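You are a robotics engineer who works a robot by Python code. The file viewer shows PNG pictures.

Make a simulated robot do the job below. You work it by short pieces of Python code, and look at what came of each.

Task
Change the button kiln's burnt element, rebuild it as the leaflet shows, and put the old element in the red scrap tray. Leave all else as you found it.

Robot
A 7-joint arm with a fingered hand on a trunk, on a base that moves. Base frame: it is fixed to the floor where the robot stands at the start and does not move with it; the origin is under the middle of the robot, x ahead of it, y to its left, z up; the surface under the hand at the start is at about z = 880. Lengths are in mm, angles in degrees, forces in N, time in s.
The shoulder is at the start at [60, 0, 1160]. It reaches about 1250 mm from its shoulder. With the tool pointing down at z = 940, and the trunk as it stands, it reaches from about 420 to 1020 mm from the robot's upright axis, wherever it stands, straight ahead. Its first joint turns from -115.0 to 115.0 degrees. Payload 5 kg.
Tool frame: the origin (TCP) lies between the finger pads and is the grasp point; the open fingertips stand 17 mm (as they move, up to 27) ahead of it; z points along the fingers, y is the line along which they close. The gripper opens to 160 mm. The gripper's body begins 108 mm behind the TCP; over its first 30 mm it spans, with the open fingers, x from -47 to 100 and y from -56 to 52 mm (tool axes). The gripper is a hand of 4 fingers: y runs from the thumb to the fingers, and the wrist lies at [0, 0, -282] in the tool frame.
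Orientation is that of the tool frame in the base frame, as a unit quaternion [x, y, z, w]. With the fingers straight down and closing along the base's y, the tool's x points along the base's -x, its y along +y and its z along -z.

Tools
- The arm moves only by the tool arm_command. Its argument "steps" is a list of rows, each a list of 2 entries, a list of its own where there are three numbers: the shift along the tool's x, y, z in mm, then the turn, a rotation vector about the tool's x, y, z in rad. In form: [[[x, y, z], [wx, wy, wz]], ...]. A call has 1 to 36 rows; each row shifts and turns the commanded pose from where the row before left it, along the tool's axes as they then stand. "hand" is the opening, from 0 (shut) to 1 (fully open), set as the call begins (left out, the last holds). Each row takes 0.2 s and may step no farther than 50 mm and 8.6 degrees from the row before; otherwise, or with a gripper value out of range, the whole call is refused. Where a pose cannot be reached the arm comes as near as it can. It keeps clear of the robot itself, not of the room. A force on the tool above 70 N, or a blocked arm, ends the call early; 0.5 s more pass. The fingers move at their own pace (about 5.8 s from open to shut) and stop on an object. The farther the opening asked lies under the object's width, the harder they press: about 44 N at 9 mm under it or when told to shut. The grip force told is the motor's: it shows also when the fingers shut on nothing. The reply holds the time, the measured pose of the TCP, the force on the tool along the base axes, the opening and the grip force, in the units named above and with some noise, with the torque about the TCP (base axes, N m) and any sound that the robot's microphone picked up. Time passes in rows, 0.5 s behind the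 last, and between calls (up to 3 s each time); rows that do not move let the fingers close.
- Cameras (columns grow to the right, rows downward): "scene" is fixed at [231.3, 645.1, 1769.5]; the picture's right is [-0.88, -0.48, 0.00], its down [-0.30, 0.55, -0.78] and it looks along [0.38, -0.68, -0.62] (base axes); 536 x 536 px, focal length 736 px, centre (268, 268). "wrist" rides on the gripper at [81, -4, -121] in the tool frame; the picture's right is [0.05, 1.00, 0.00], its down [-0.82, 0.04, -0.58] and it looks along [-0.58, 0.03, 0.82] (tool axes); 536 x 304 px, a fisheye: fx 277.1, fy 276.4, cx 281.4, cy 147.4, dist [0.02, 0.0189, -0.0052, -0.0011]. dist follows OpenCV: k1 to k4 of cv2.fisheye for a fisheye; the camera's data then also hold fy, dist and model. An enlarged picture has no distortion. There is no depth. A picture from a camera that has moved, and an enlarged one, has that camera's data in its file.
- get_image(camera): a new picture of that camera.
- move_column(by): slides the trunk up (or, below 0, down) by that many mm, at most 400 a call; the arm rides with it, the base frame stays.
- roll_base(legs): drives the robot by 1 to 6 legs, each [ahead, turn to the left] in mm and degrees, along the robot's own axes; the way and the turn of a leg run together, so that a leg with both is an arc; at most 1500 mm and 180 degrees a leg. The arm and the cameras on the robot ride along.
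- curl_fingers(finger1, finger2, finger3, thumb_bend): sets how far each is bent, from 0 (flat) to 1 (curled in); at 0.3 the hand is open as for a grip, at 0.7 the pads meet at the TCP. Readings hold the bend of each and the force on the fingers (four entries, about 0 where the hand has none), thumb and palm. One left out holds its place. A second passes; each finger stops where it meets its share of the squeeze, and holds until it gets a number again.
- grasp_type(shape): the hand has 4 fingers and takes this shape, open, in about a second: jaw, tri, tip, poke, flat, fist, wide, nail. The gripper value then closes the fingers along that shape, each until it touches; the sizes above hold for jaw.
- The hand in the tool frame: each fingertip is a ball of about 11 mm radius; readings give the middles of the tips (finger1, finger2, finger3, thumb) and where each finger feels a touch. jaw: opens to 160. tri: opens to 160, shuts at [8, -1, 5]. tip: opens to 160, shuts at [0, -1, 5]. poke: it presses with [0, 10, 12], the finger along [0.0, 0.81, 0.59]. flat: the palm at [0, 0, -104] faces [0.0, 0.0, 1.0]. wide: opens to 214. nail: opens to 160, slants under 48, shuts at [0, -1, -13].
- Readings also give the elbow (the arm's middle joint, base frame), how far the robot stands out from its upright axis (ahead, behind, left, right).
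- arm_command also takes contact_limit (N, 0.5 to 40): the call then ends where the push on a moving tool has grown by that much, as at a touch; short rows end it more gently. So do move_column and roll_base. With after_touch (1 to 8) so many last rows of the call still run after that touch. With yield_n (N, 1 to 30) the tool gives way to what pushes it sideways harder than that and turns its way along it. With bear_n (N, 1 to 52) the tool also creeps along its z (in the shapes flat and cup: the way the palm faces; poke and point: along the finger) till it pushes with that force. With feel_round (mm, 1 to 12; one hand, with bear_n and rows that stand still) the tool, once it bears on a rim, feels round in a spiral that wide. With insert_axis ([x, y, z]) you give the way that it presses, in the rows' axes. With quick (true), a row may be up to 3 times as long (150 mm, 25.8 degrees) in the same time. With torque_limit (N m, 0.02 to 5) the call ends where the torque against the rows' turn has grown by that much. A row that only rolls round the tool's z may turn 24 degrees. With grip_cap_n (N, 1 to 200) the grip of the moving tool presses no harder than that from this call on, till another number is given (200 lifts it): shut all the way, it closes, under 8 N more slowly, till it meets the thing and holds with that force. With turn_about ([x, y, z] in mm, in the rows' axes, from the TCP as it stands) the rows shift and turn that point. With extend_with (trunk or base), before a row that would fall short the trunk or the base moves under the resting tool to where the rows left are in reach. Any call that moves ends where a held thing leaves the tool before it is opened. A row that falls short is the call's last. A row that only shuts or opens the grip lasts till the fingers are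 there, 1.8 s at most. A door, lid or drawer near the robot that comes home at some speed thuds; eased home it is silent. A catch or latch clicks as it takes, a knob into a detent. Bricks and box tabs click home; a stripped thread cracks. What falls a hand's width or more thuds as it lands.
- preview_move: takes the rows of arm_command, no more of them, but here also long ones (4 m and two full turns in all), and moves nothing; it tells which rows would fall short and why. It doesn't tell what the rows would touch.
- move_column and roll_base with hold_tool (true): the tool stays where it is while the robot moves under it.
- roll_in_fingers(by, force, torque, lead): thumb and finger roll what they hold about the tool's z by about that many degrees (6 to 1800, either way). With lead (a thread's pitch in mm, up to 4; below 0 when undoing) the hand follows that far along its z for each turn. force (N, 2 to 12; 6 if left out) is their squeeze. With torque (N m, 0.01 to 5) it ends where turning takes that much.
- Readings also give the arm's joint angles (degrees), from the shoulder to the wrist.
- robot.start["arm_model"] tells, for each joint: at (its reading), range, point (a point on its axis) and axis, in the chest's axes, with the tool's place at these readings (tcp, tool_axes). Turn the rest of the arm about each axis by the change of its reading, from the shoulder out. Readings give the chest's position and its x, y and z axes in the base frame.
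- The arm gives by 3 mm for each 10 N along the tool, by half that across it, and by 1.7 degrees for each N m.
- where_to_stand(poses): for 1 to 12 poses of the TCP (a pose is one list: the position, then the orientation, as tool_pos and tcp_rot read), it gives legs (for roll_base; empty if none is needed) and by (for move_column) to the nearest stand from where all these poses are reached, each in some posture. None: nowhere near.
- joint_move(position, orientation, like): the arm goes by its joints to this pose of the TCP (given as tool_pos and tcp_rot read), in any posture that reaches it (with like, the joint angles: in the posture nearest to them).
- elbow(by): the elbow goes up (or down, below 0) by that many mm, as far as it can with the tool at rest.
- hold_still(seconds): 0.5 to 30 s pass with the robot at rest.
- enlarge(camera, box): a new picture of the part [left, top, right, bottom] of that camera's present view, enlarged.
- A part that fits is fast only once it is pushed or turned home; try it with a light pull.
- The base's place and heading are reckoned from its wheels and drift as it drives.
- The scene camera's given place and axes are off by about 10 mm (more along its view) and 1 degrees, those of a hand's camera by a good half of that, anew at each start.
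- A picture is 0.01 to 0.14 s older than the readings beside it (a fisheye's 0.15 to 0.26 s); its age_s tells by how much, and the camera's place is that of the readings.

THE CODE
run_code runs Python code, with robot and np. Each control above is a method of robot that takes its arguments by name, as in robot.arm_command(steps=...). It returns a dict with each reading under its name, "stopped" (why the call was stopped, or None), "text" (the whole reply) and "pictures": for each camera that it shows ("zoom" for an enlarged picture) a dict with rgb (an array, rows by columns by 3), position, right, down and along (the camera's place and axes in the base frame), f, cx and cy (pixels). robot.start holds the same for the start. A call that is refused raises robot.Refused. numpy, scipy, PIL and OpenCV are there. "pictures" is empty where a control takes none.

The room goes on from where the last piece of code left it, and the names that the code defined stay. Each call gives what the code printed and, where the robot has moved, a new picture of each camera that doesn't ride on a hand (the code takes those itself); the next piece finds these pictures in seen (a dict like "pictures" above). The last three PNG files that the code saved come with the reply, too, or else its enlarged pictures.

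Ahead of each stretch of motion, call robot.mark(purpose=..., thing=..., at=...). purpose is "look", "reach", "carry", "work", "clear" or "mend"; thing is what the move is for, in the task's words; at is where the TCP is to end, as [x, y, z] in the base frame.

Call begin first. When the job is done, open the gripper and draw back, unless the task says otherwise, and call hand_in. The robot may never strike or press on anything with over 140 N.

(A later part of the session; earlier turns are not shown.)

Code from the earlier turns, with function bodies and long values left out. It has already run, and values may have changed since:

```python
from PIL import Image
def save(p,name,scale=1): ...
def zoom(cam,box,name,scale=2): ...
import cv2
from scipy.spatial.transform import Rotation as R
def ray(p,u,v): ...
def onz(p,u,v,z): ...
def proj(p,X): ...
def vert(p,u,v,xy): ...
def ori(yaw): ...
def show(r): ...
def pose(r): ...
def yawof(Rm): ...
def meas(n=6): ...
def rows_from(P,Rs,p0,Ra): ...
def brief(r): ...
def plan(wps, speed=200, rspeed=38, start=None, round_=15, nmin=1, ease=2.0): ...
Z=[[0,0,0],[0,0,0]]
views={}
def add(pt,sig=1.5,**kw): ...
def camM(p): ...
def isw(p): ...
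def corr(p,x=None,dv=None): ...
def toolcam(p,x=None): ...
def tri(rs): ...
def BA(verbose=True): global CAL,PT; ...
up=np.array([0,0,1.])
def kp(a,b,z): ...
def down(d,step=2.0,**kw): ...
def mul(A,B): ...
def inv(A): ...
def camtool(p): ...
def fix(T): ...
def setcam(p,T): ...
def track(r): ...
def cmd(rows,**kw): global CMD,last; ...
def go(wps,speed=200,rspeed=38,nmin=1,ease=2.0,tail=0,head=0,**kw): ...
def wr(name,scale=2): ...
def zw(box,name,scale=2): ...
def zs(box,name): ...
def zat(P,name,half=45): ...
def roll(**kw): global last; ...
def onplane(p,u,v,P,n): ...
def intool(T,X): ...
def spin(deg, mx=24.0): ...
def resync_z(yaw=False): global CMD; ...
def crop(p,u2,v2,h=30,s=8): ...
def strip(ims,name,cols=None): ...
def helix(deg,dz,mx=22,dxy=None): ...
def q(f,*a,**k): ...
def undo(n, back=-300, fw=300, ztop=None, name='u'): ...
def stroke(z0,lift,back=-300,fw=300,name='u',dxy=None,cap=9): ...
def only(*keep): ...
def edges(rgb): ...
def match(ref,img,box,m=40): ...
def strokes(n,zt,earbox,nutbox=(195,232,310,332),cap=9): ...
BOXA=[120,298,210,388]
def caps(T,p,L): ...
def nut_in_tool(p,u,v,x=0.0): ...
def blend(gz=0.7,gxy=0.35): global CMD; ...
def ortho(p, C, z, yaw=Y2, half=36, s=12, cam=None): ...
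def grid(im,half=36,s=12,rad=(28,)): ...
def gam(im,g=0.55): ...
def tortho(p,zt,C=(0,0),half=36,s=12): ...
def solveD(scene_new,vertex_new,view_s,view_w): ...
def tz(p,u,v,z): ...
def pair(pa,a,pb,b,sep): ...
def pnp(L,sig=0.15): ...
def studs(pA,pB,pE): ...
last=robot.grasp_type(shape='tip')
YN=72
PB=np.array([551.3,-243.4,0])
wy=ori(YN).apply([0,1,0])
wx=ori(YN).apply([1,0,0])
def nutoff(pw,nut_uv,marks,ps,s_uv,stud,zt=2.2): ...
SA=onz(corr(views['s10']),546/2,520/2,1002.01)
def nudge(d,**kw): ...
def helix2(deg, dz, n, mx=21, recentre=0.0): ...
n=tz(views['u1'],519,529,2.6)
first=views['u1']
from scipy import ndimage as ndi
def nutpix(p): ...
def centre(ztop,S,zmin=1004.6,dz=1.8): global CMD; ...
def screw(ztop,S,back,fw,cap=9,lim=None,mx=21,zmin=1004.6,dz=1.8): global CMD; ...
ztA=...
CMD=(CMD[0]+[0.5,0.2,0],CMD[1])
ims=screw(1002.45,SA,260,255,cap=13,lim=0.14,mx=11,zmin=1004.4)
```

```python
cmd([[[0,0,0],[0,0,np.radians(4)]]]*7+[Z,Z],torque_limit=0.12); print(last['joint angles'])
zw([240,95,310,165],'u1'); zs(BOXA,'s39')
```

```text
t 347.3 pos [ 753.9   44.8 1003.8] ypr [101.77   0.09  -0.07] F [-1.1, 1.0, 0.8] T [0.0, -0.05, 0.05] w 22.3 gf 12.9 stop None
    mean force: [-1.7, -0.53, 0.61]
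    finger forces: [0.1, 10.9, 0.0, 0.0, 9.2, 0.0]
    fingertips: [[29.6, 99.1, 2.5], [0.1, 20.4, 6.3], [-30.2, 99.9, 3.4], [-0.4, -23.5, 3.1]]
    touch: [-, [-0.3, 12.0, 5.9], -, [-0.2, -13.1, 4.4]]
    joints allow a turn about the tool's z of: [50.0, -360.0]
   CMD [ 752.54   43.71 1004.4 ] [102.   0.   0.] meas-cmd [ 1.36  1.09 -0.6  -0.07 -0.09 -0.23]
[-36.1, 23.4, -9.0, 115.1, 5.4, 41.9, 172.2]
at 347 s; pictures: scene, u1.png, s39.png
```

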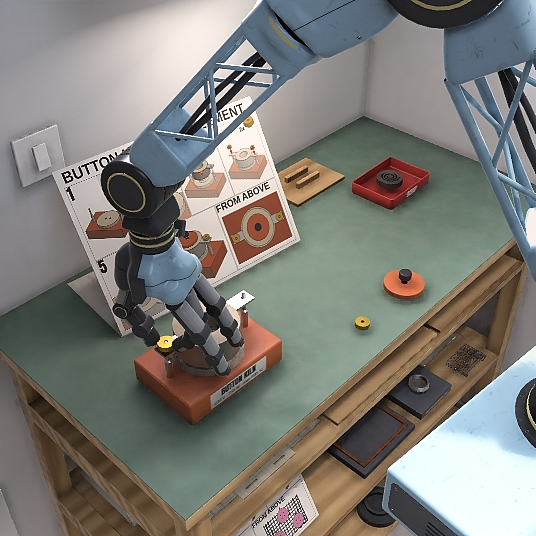

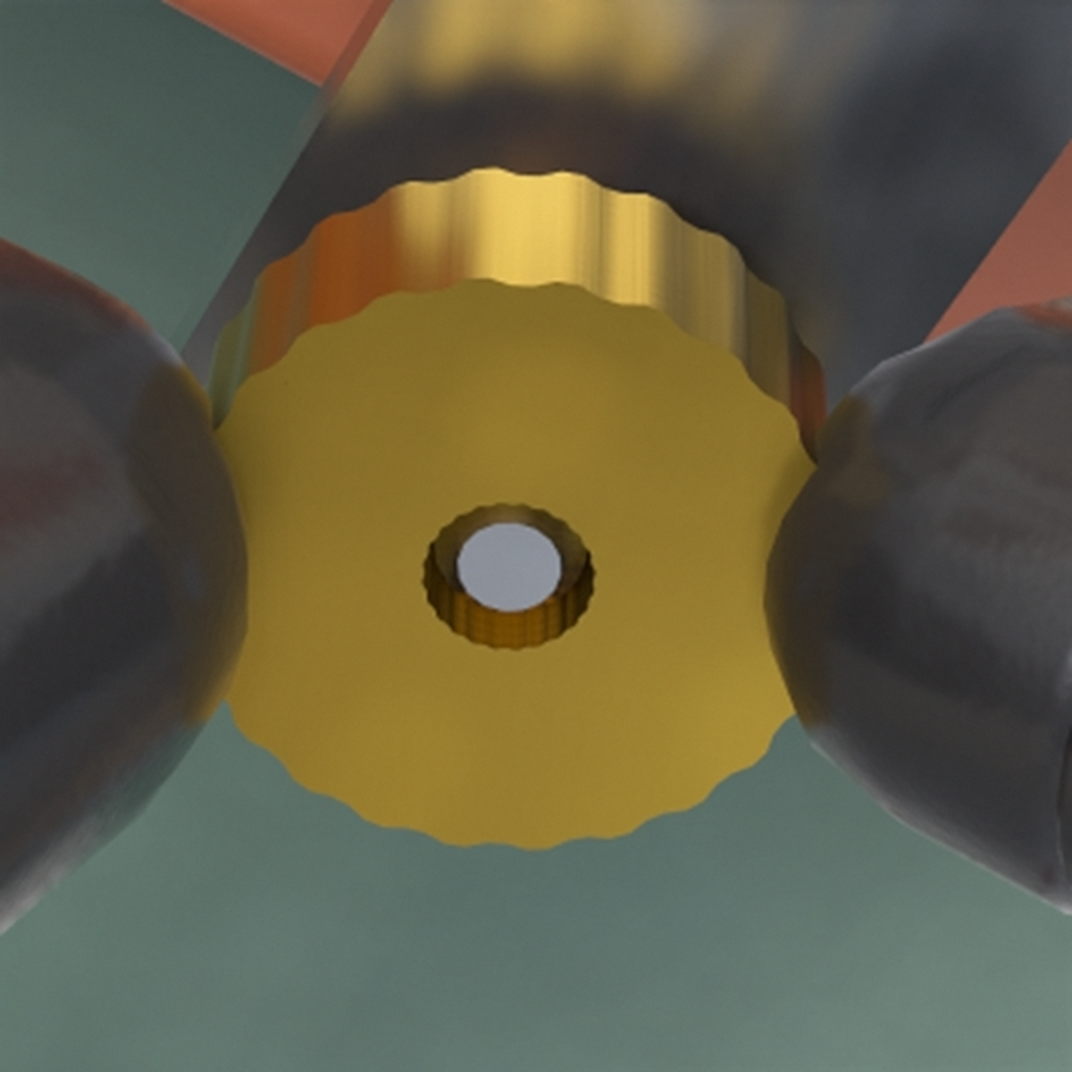

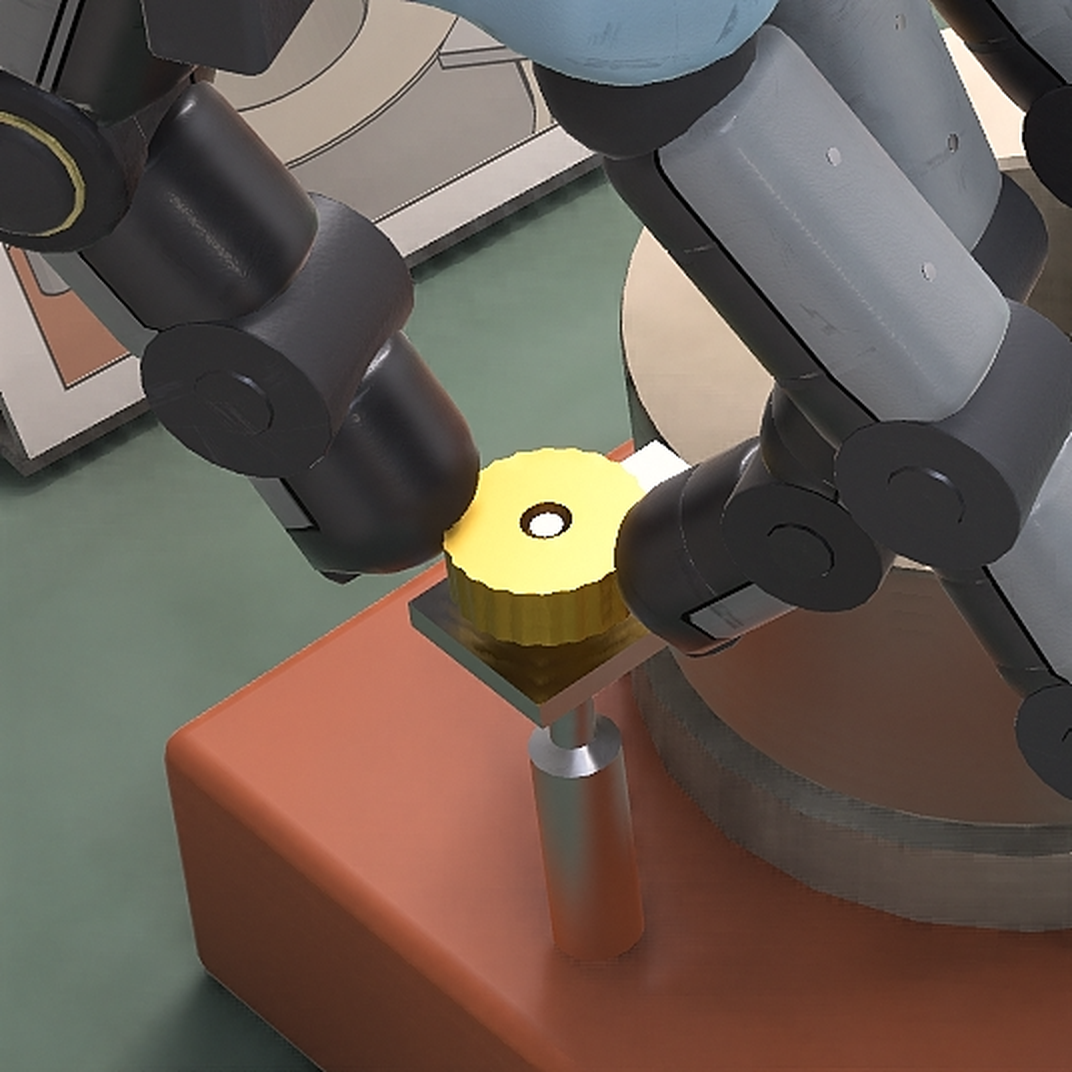

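```python
z12=zs([120,265,290,435],'zk12')
print(match(views['zk11']['rgb'],z12['rgb'],(362,75,384,108),10))
strip([crop(views[k],790,205,50,6) for k in ('zk3','zk11','zk12')],'cmp.png')
n2=zw([262,118,288,144],'n2')
```

```text
(array([-0.72, -0.97]), np.float32(0.97297376))
at 347 s; pictures: zk12.png, cmp.png, n2.png
```

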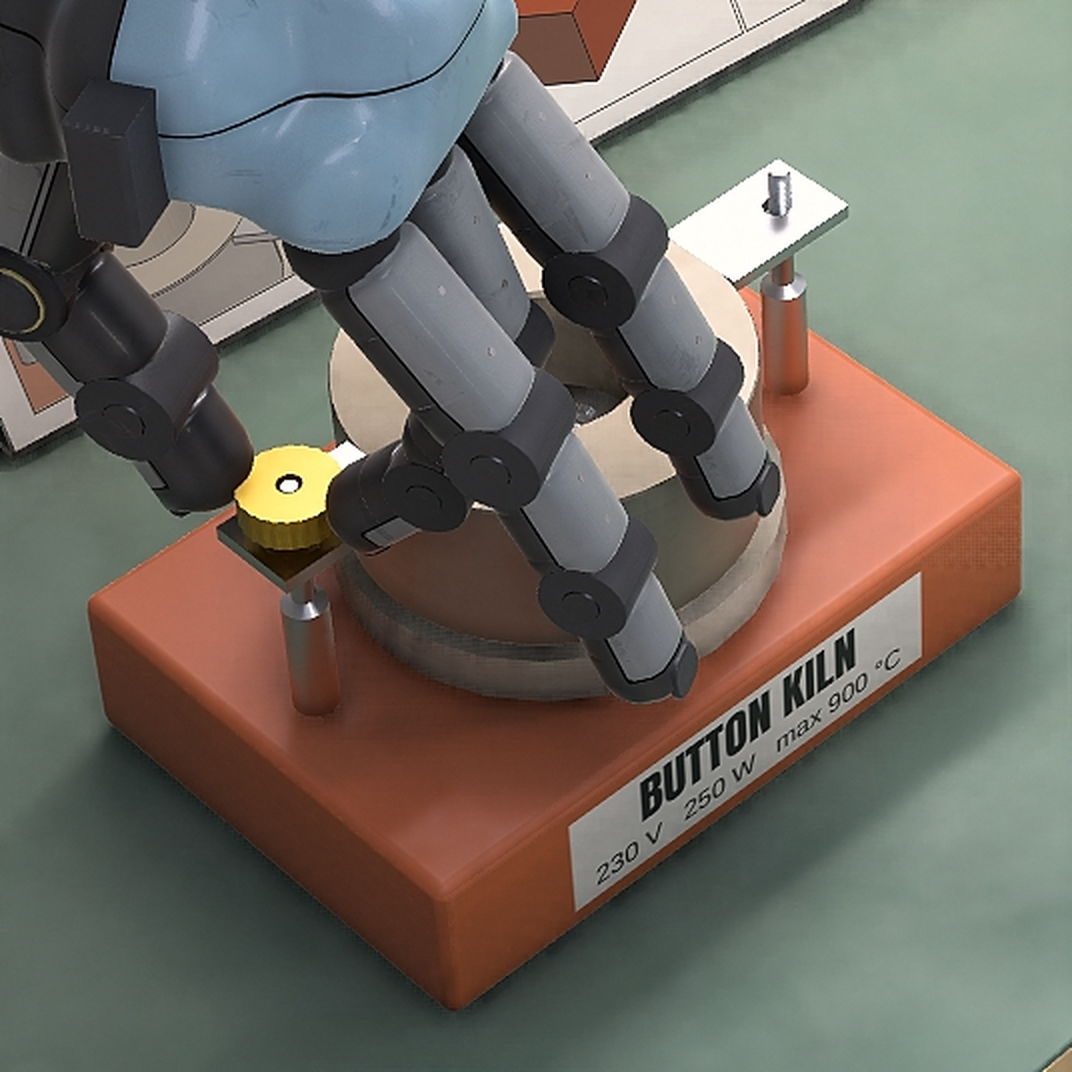

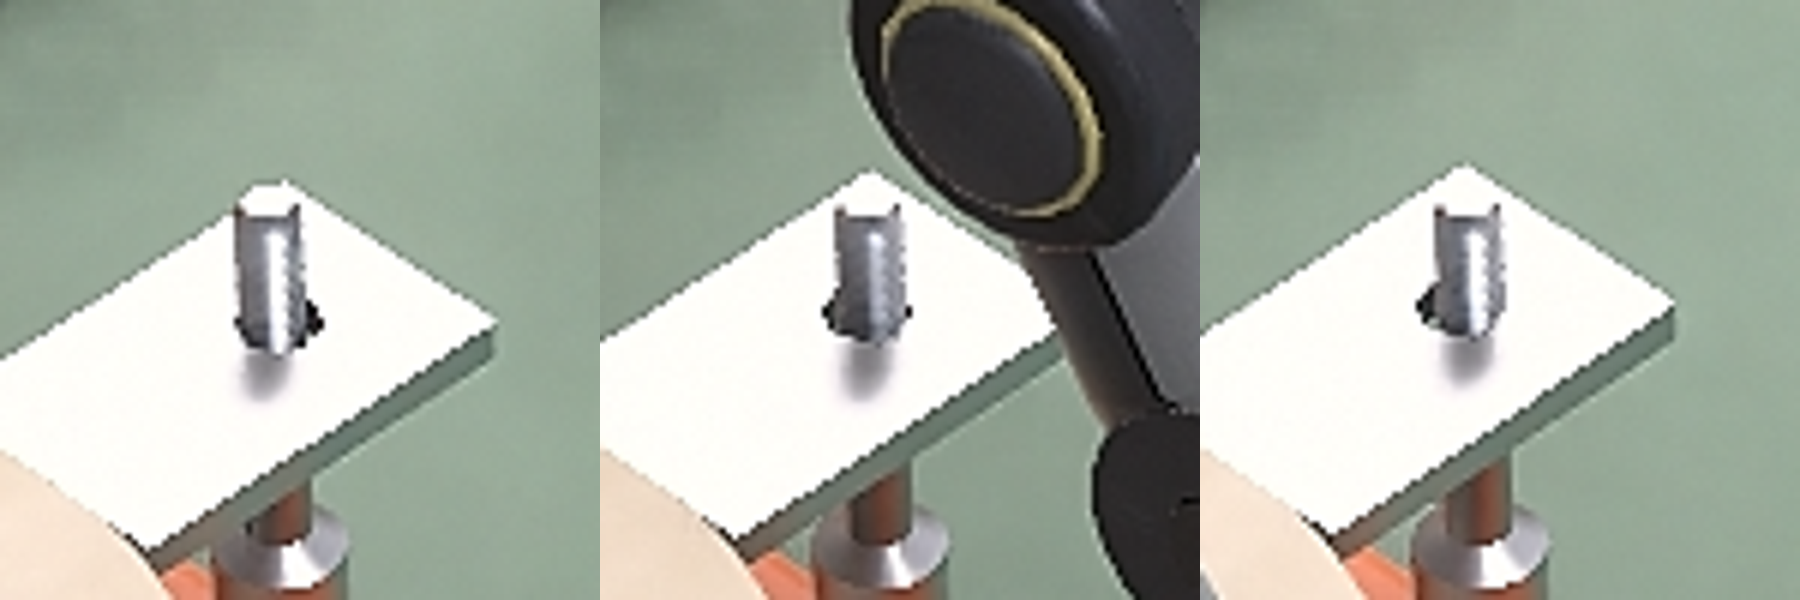

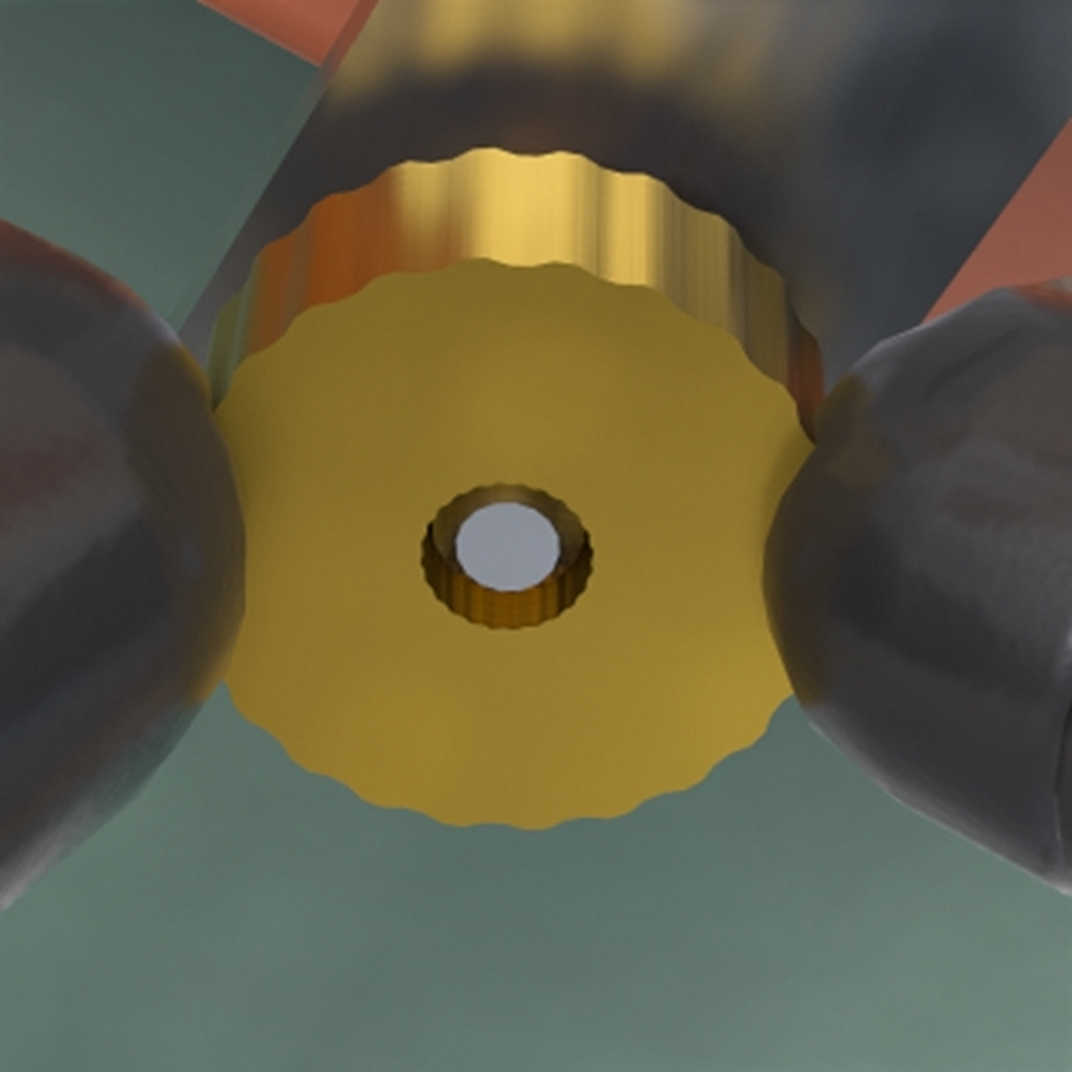

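```python
def knurl(rgb,u,v,zt=2.3,ang=(-55,55),rr=12.75,N=None):
    p=views['u1']; c=tz(p,2*u,2*v,zt); th=np.radians(np.arange(ang[0],ang[1],0.25)); out=[]
    rs=np.arange(12.0,14.2,0.05)
    P=np.stack([c[0]-np.outer(rs,np.cos(th)),c[1]-np.outer(rs,np.sin(th)),np.full((len(rs),len(th)),zt)],-1).reshape(-1,3)
    uv=proj(toolcam(p),P).astype(np.float32)-0.5
    im=cv2.remap(np.asarray(rgb).astype(np.float32),uv[:,0].reshape(len(rs),-1),uv[:,1].reshape(len(rs),-1),cv2.INTER_LINEAR)
    y=(im[...,0]-im[...,2]); y=(y-y[-1])/(y[0]-y[-1]); e=y.sum(0); e=e-np.polyval(np.polyfit(th,e,4),th); w=np.hanning(len(th))
    Ns=np.arange(18,34,0.1); A=[abs((w*e*np.exp(-1j*k*th)).sum()) for k in Ns]; k=N or Ns[np.argmax(A)]
    return round(float(k),1),round(float(-np.degrees(np.angle((w*e*np.exp(-1j*k*th)).sum()))/k),2)
print(knurl(ims[0],277,286),knurl(ims[1],252.5,288.5),knurl(views['u1']['rgb'],254.5,288))
strip([crop(views[k],546,560,62,5) for k in ('s10','s38','s39')],'cmp.png')
```

```text
(24.1, 3.49) (24.0, -6.16) (24.1, 7.1)
at 347 s; pictures: cmp.png
```

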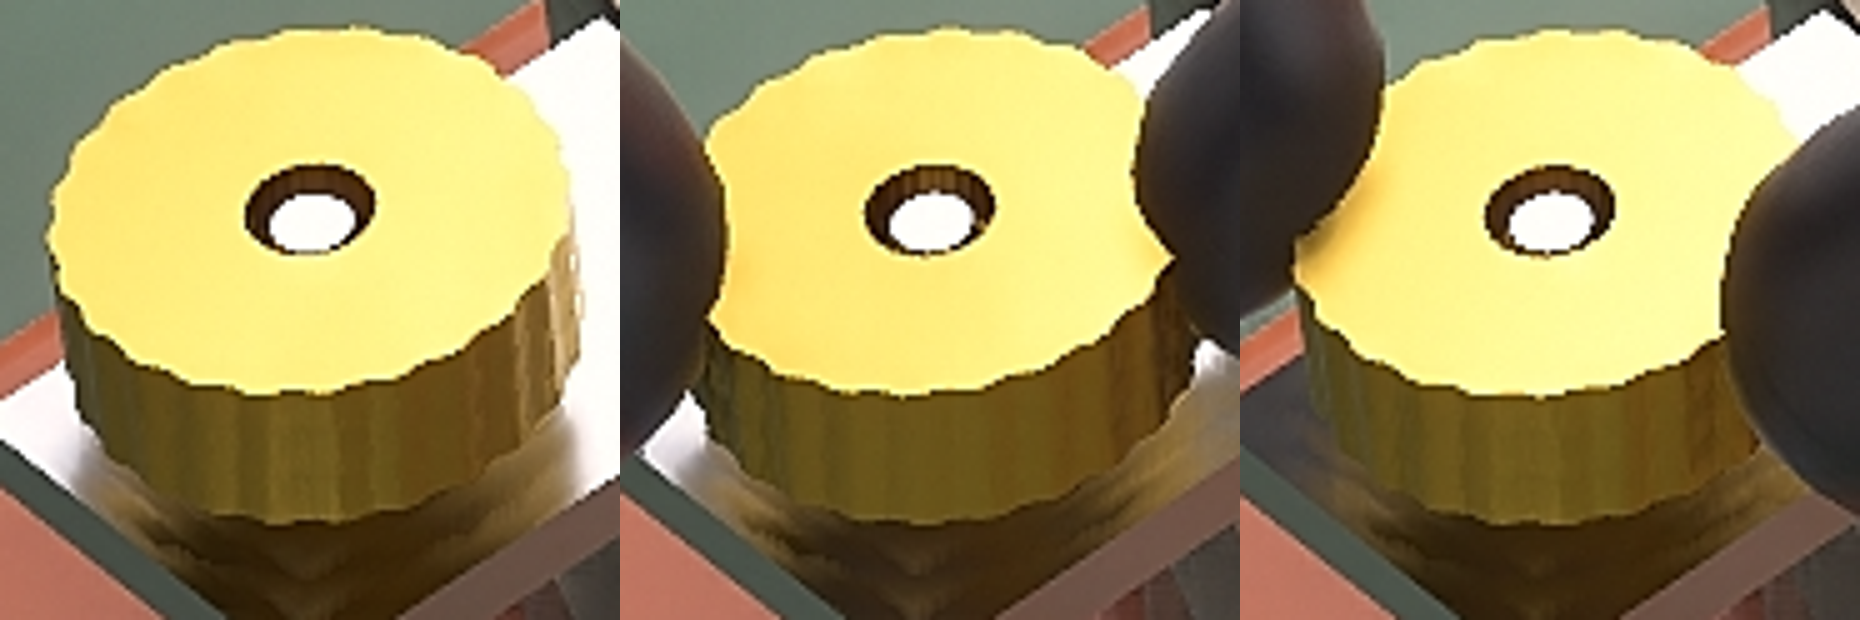

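```python
ims=screw(1001.85,SA,175,150,cap=14,lim=0.13,mx=8,zmin=1004.6)
brief(last)
print(nutpix(views['u0']),knurl(ims[0],*nutpix(views['u0']),N=24),knurl(ims[1],*nutpix(views['u1']),N=24))
strip(ims,'strokes.png',2); zs(BOXA,'s40'); z13=zs([120,265,290,435],'zk13'); only('s40','zk13')
```

```text
t 350.8 z 1004.6 yaw -83 e [ 1.66  0.89 -1.  ] F [1.1, 0.9, 0.0] Tz 0.0 w 33.8 gf 0.1 stop None []
   pix 193 270 nut [ 0.   -5.69  3.43] e [ 0.68  0.89 -0.75] corr [-2.8  -0.54 -0.08]
t 356.1 z 1004.6 yaw 127 e [-1.44  0.49  0.1 ] F [3.44, 1.42, 0.49] Tz 0.03 w 21.8 gf 14.0 stop None []
     [None, [-0.8, 11.9, 6.0], None, [1.6, -13.0, 5.0]]
t 356.1 pos [ 751.1   44.2 1004.7] ypr [126.92   0.15   0.05] F [4.5, 0.9, 0.4] T [-0.01, -0.06, 0.03] w 21.8 gf 14.0 stop None
    mean force: [3.44, 1.42, 0.49]
    finger forces: [0.0, 11.2, 0.1, 0.0, 13.8, 0.0]
    fingertips: [[29.8, 94.9, 3.7], [-0.1, 20.3, 5.3], [-29.7, 95.2, 5.1], [-0.3, -22.6, 3.2]]
    touch: [-, [-0.8, 11.9, 6.0], -, [1.6, -13.0, 5.0]]
    joints allow a turn about the tool's z of: [80.0, -360.0]
code81:8: RuntimeWarning: divide by zero encountered in divide
  y=(im[...,0]-im[...,2]); y=(y-y[-1])/(y[0]-y[-1]); e=y.sum(0); e=e-np.polyval(np.polyfit(th,e,4),th); w=np.hanning(len(th))
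code81:8: RuntimeWarning: invalid value encountered in divide
  y=(im[...,0]-im[...,2]); y=(y-y[-1])/(y[0]-y[-1]); e=y.sum(0); e=e-np.polyval(np.polyfit(th,e,4),th); w=np.hanning(len(th))
(np.float64(192.77272727272728), np.float64(270.5)) (24.0, nan) (24.0, 0.76)
at 356 s; pictures: scene, strokes.png, s40.png, zk13.png
```

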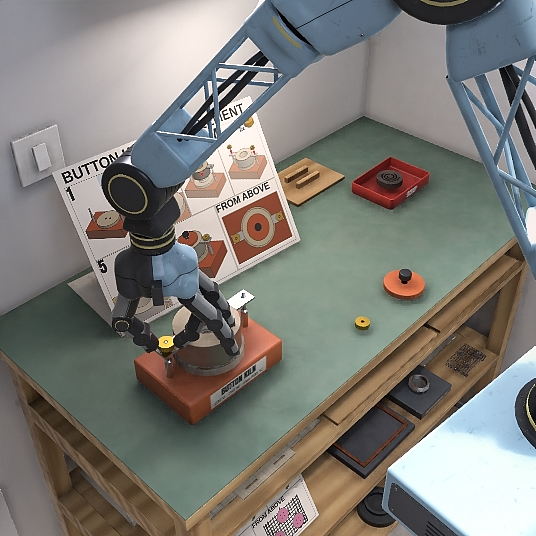

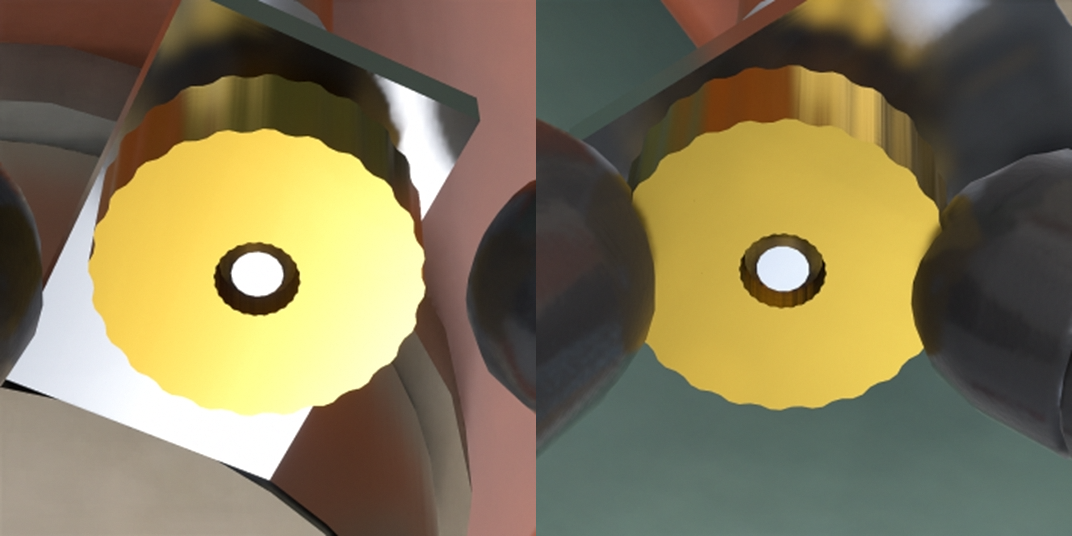

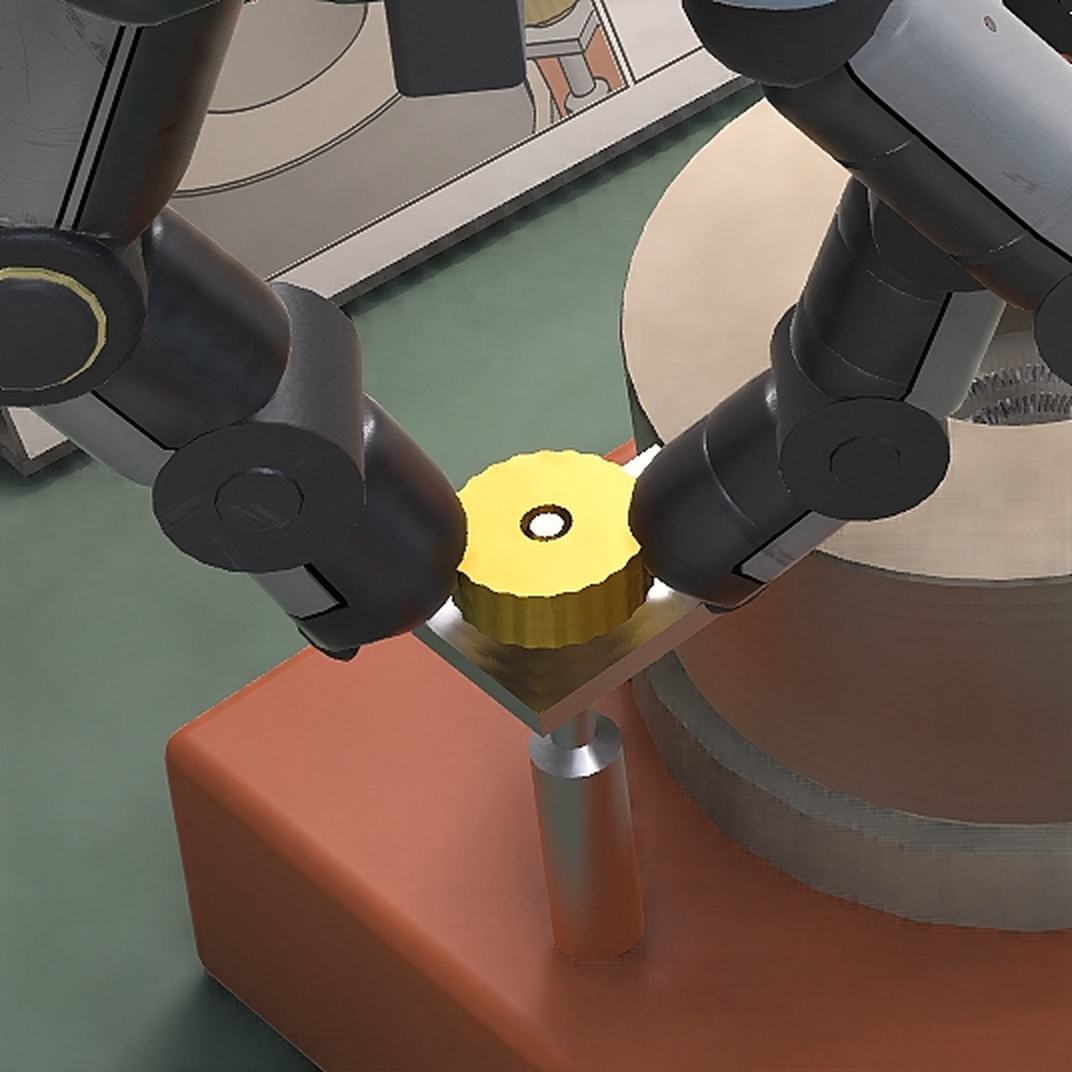

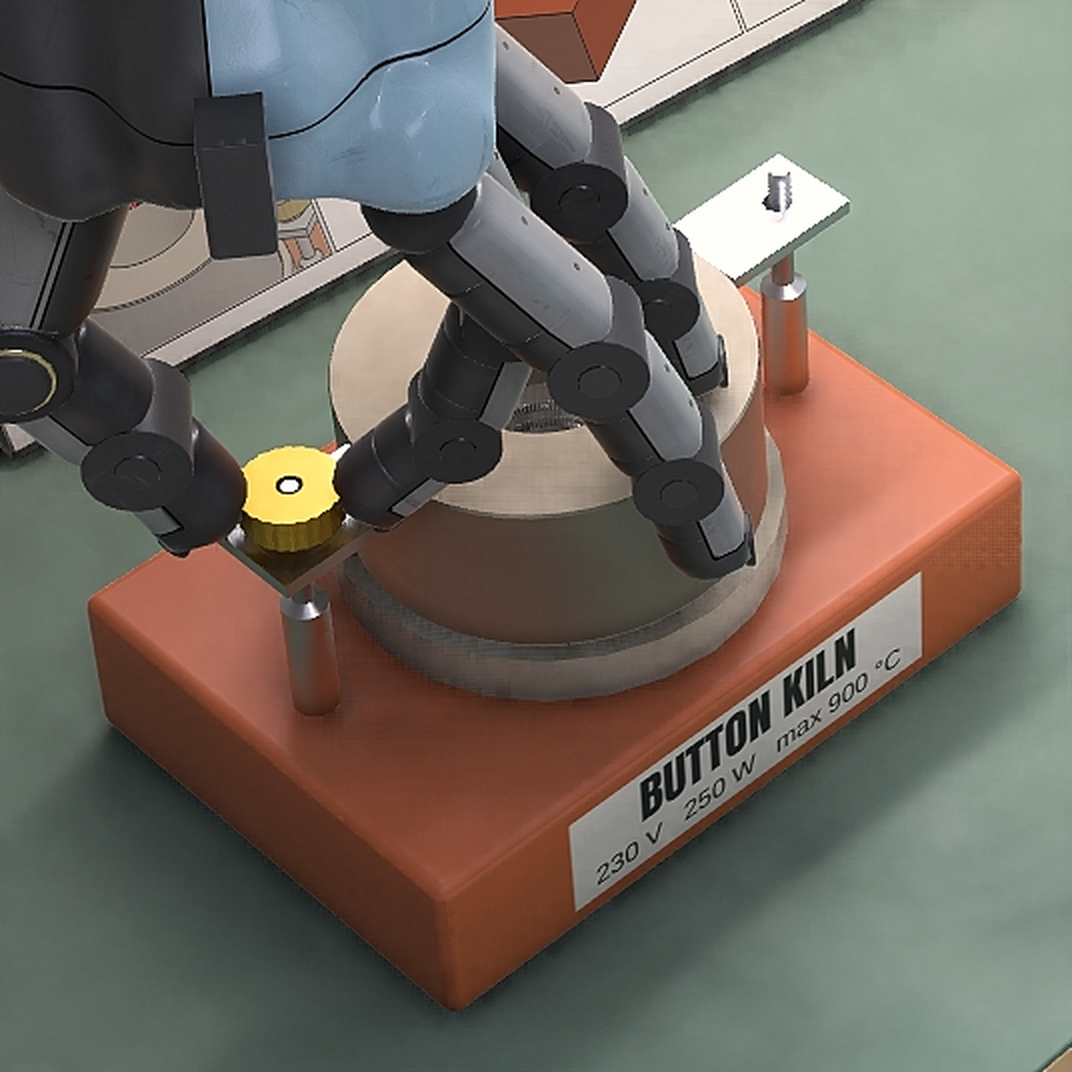

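```python
CMD=(CMD[0]+[-2.2,-0.3,0],CMD[1])
robot.mark(purpose='mend',thing='brass nut (left)',at=(SA+1005*up).tolist())
d=SA+1004.6*up-CMD[0]
q(cmd,[[CMD[1].inv().apply(d).tolist(),[0,0,0]]]+helix(190,0.5,19)+[Z,Z],quick=True); print(last.get('touch'))
zw([240,95,310,165],'u1'); zs(BOXA,'s41'); z14=zs([120,265,290,435],'zk14')
print(match(views['zk11']['rgb'],z14['rgb'],(362,75,384,108),10))
```

```text
t 359.2 z 1005.1 yaw -43 e [ 1.26  0.49 -0.6 ] F [1.23, 0.46, 0.34] Tz 0.01 w 21.8 gf 13.7 stop None []
[None, [-0.2, 13.4, 5.6], None, [-0.2, -12.1, 5.3]]
(array([1.13, 2.1 ]), np.float32(0.9347292))
at 359 s; pictures: scene, u1.png, s41.png, zk14.png
```

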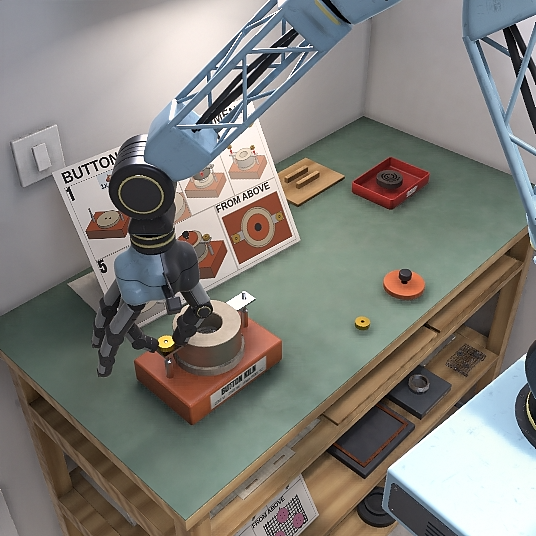

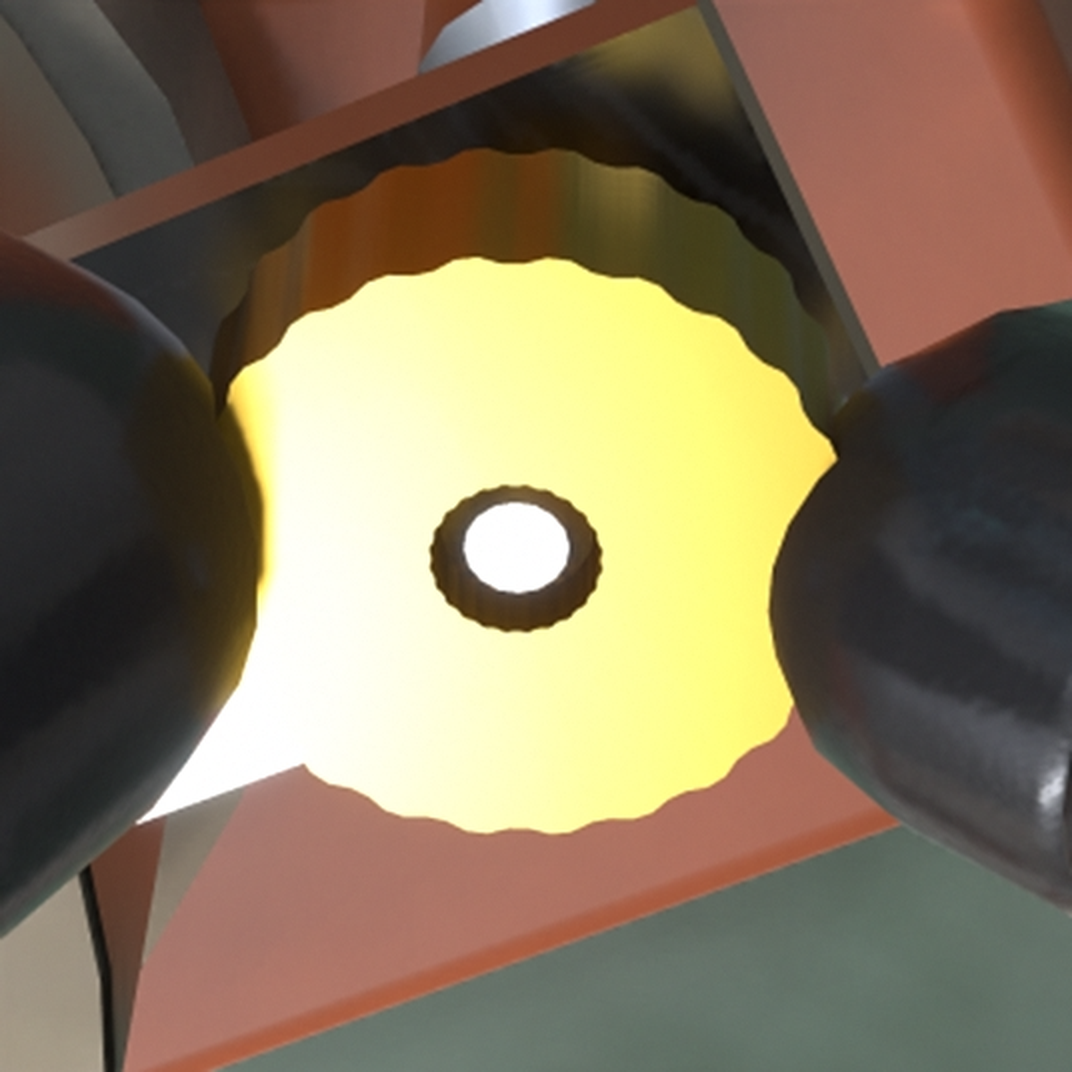

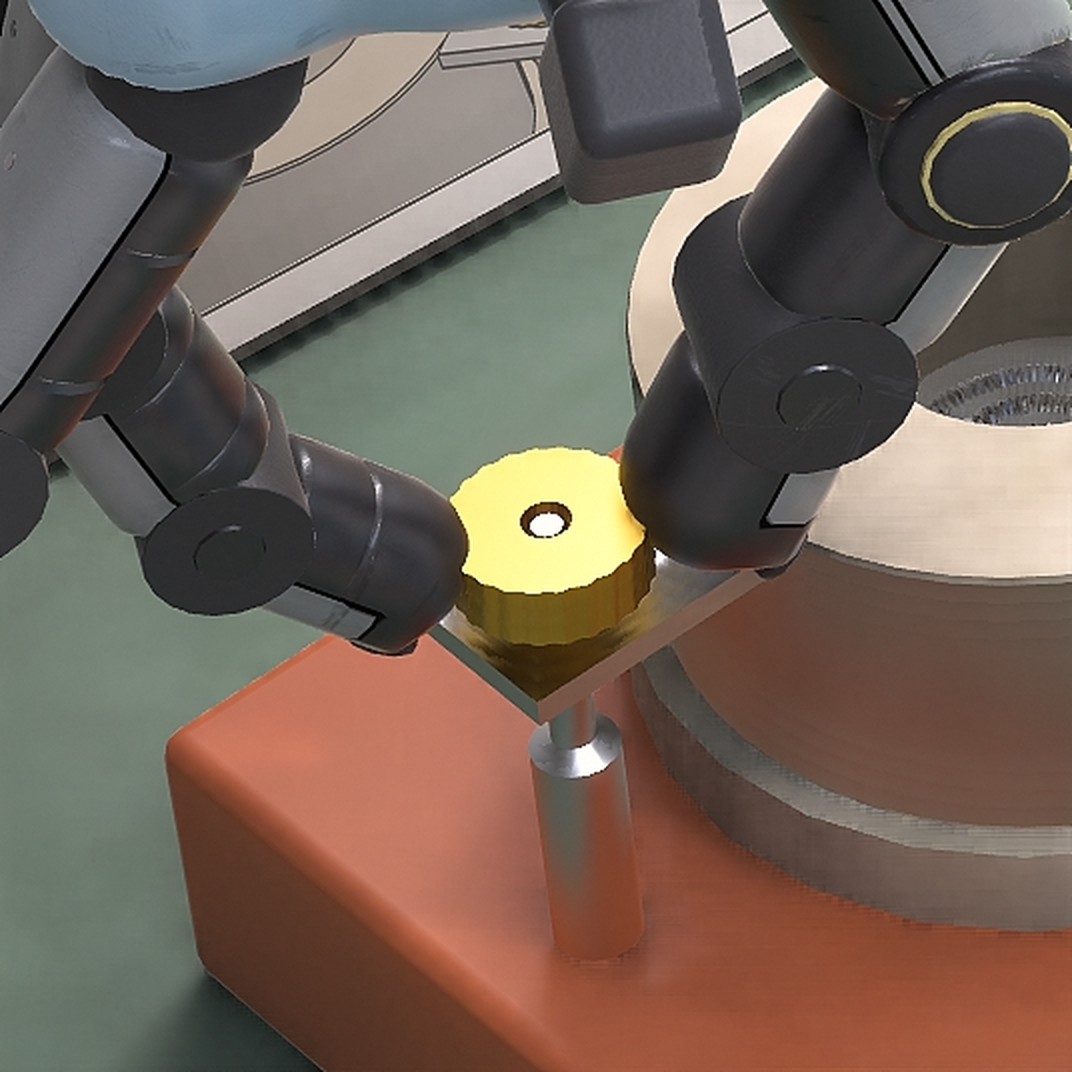

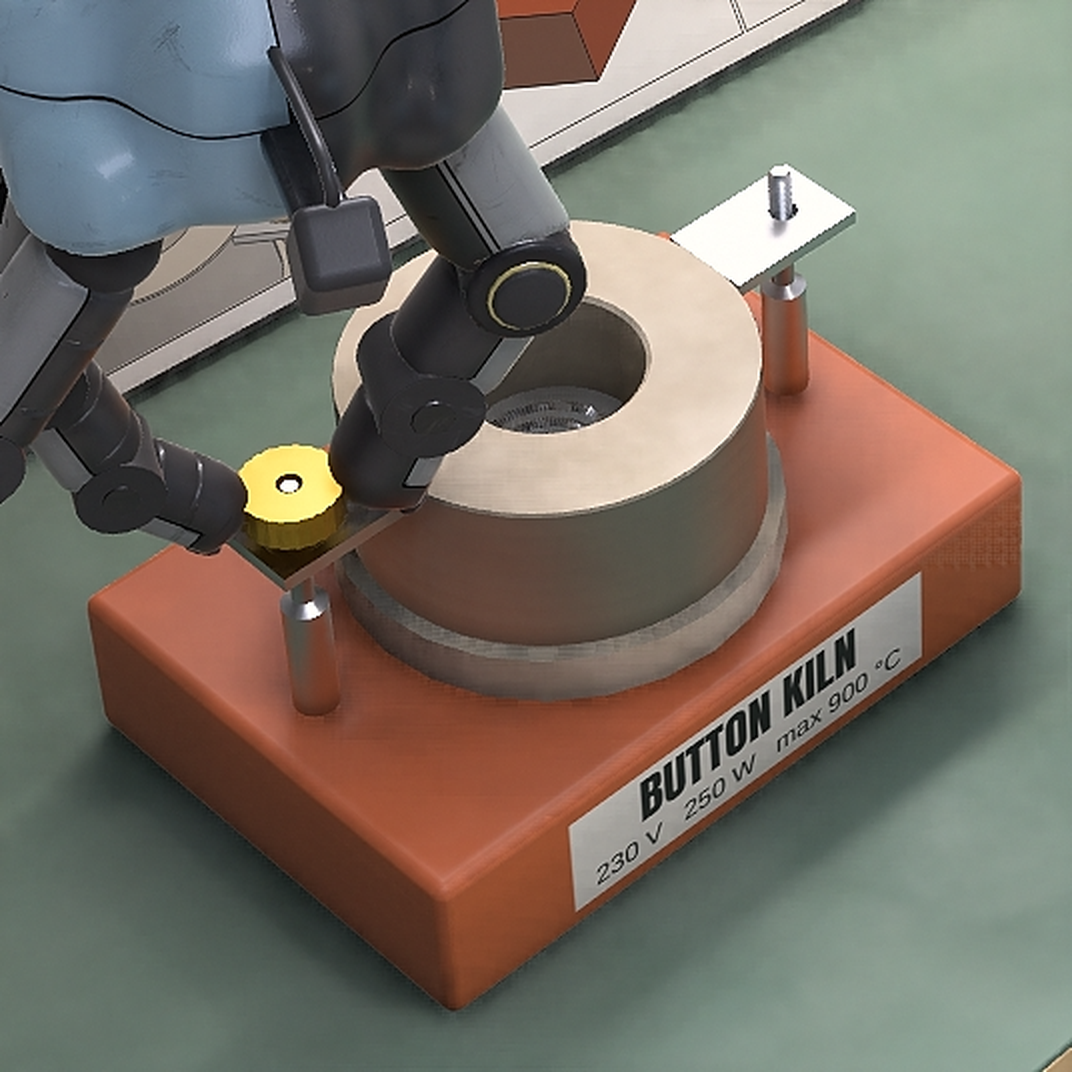

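```python
robot.mark(purpose='clear',thing='brass nut (left)',at=(CMD[0]+30*up).tolist())
q(cmd,[Z],hand=0.24)
g=PB+0.7*wy+0.5*wx
robot.mark(purpose='reach',thing='brass nut (right)',at=(g+898.5*up).tolist())
CMD=(CMD[0]+[0.6,0.4,0],CMD[1]); p0=CMD[0]; b=np.r_[p0[:2],0]; d=g-b; y0=yawof(CMD[1])[0]
go([(p0+25*up,y0,90),(b+0.15*d+1055*up,y0+20),(b+0.7*d+1035*up,YN-20),(g+950*up,YN),(g+905*up,YN,70)],speed=190,rspeed=75,quick=True); blend(0.5,0.3)
p=zw([240,95,310,165],'u0'); u,v=nutpix(p); print(u,v,tz(p,2*u,2*v,CMD[0][2]-896.5))
```

```text
t 361.0 z 1005.1 yaw -43 e [ 1.16  0.29 -0.6 ] F [0.58, 0.27, 0.39] Tz 0.03 w 40.3 gf 0.1 stop None []
t 364.9 pos [ 550.  -243.9  904.7] ypr [71.77  0.03  0.16] F [0.5, 0.0, -0.1] T [0.02, 0.01, 0.01] w 40.3 gf 0.1 stop None
    finger forces: [0.0, 0.0, 0.0, 0.1, 0.0, 0.0]
    fingertips: [[30.0, 122.7, -12.8], [0.0, 30.1, 5.6], [-29.7, 121.9, -12.1], [-0.4, -32.2, 4.1]]
    joints allow a turn about the tool's z of: [360.0, -50.0]
   CMD [ 550.48 -243.66  905.  ] [72.  0.  0.] meas-cmd [-0.48 -0.24 -0.3   0.03  0.16 -0.23]
   blend e [-1.27  0.21 -0.42] cam-meas [-1.59  0.89 -0.24]
231.0909090909091 226.5 [ 1.25 -2.97  8.29]
at 365 s; pictures: scene, u0.png
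```

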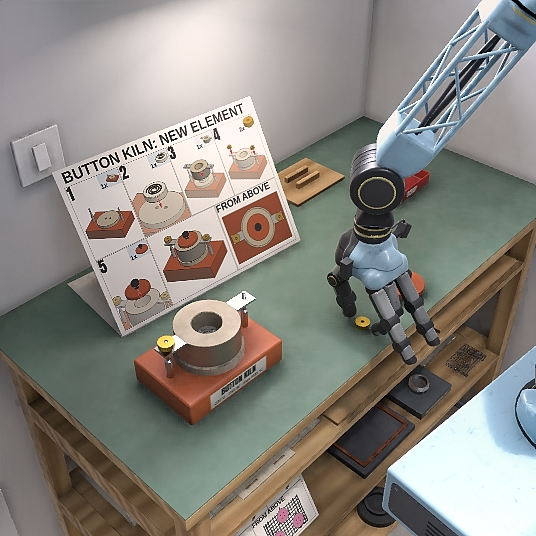

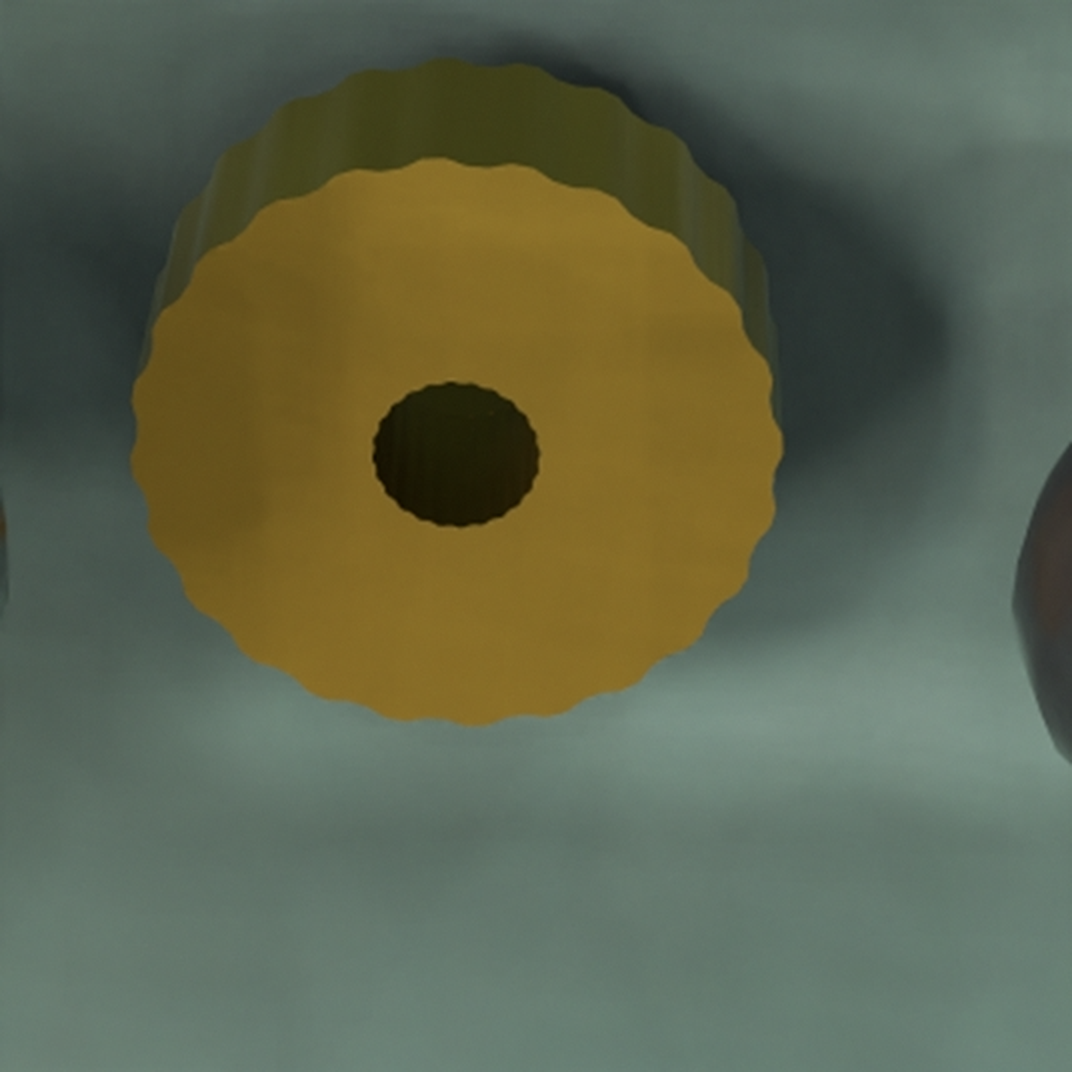

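```python
dx,dy=1.6,-2.0
r=q(cmd,[[[dx/2,dy/2,1.5],[0,0,0]]]*2+[[[0,0,1.0],[0,0,0]]]*7,contact_limit=1.5)
print(last['tool_pos'])
p=zw([205,60,355,210],'u0'); only('u0')
```

```text
t 366.9 z 898.3 yaw 72 e [-1.01 -0.56  0.52] F [0.8, -0.5, -0.3] Tz 0.0 w 40.2 gf 0.1 stop stopped in row 8: the force on the tool changed by as much as was asked; the commanded pose now lies on the row's line, as far along as the tool got []
[550.5, -246.3, 898.8]
at 367 s; pictures: scene, u0.png
```

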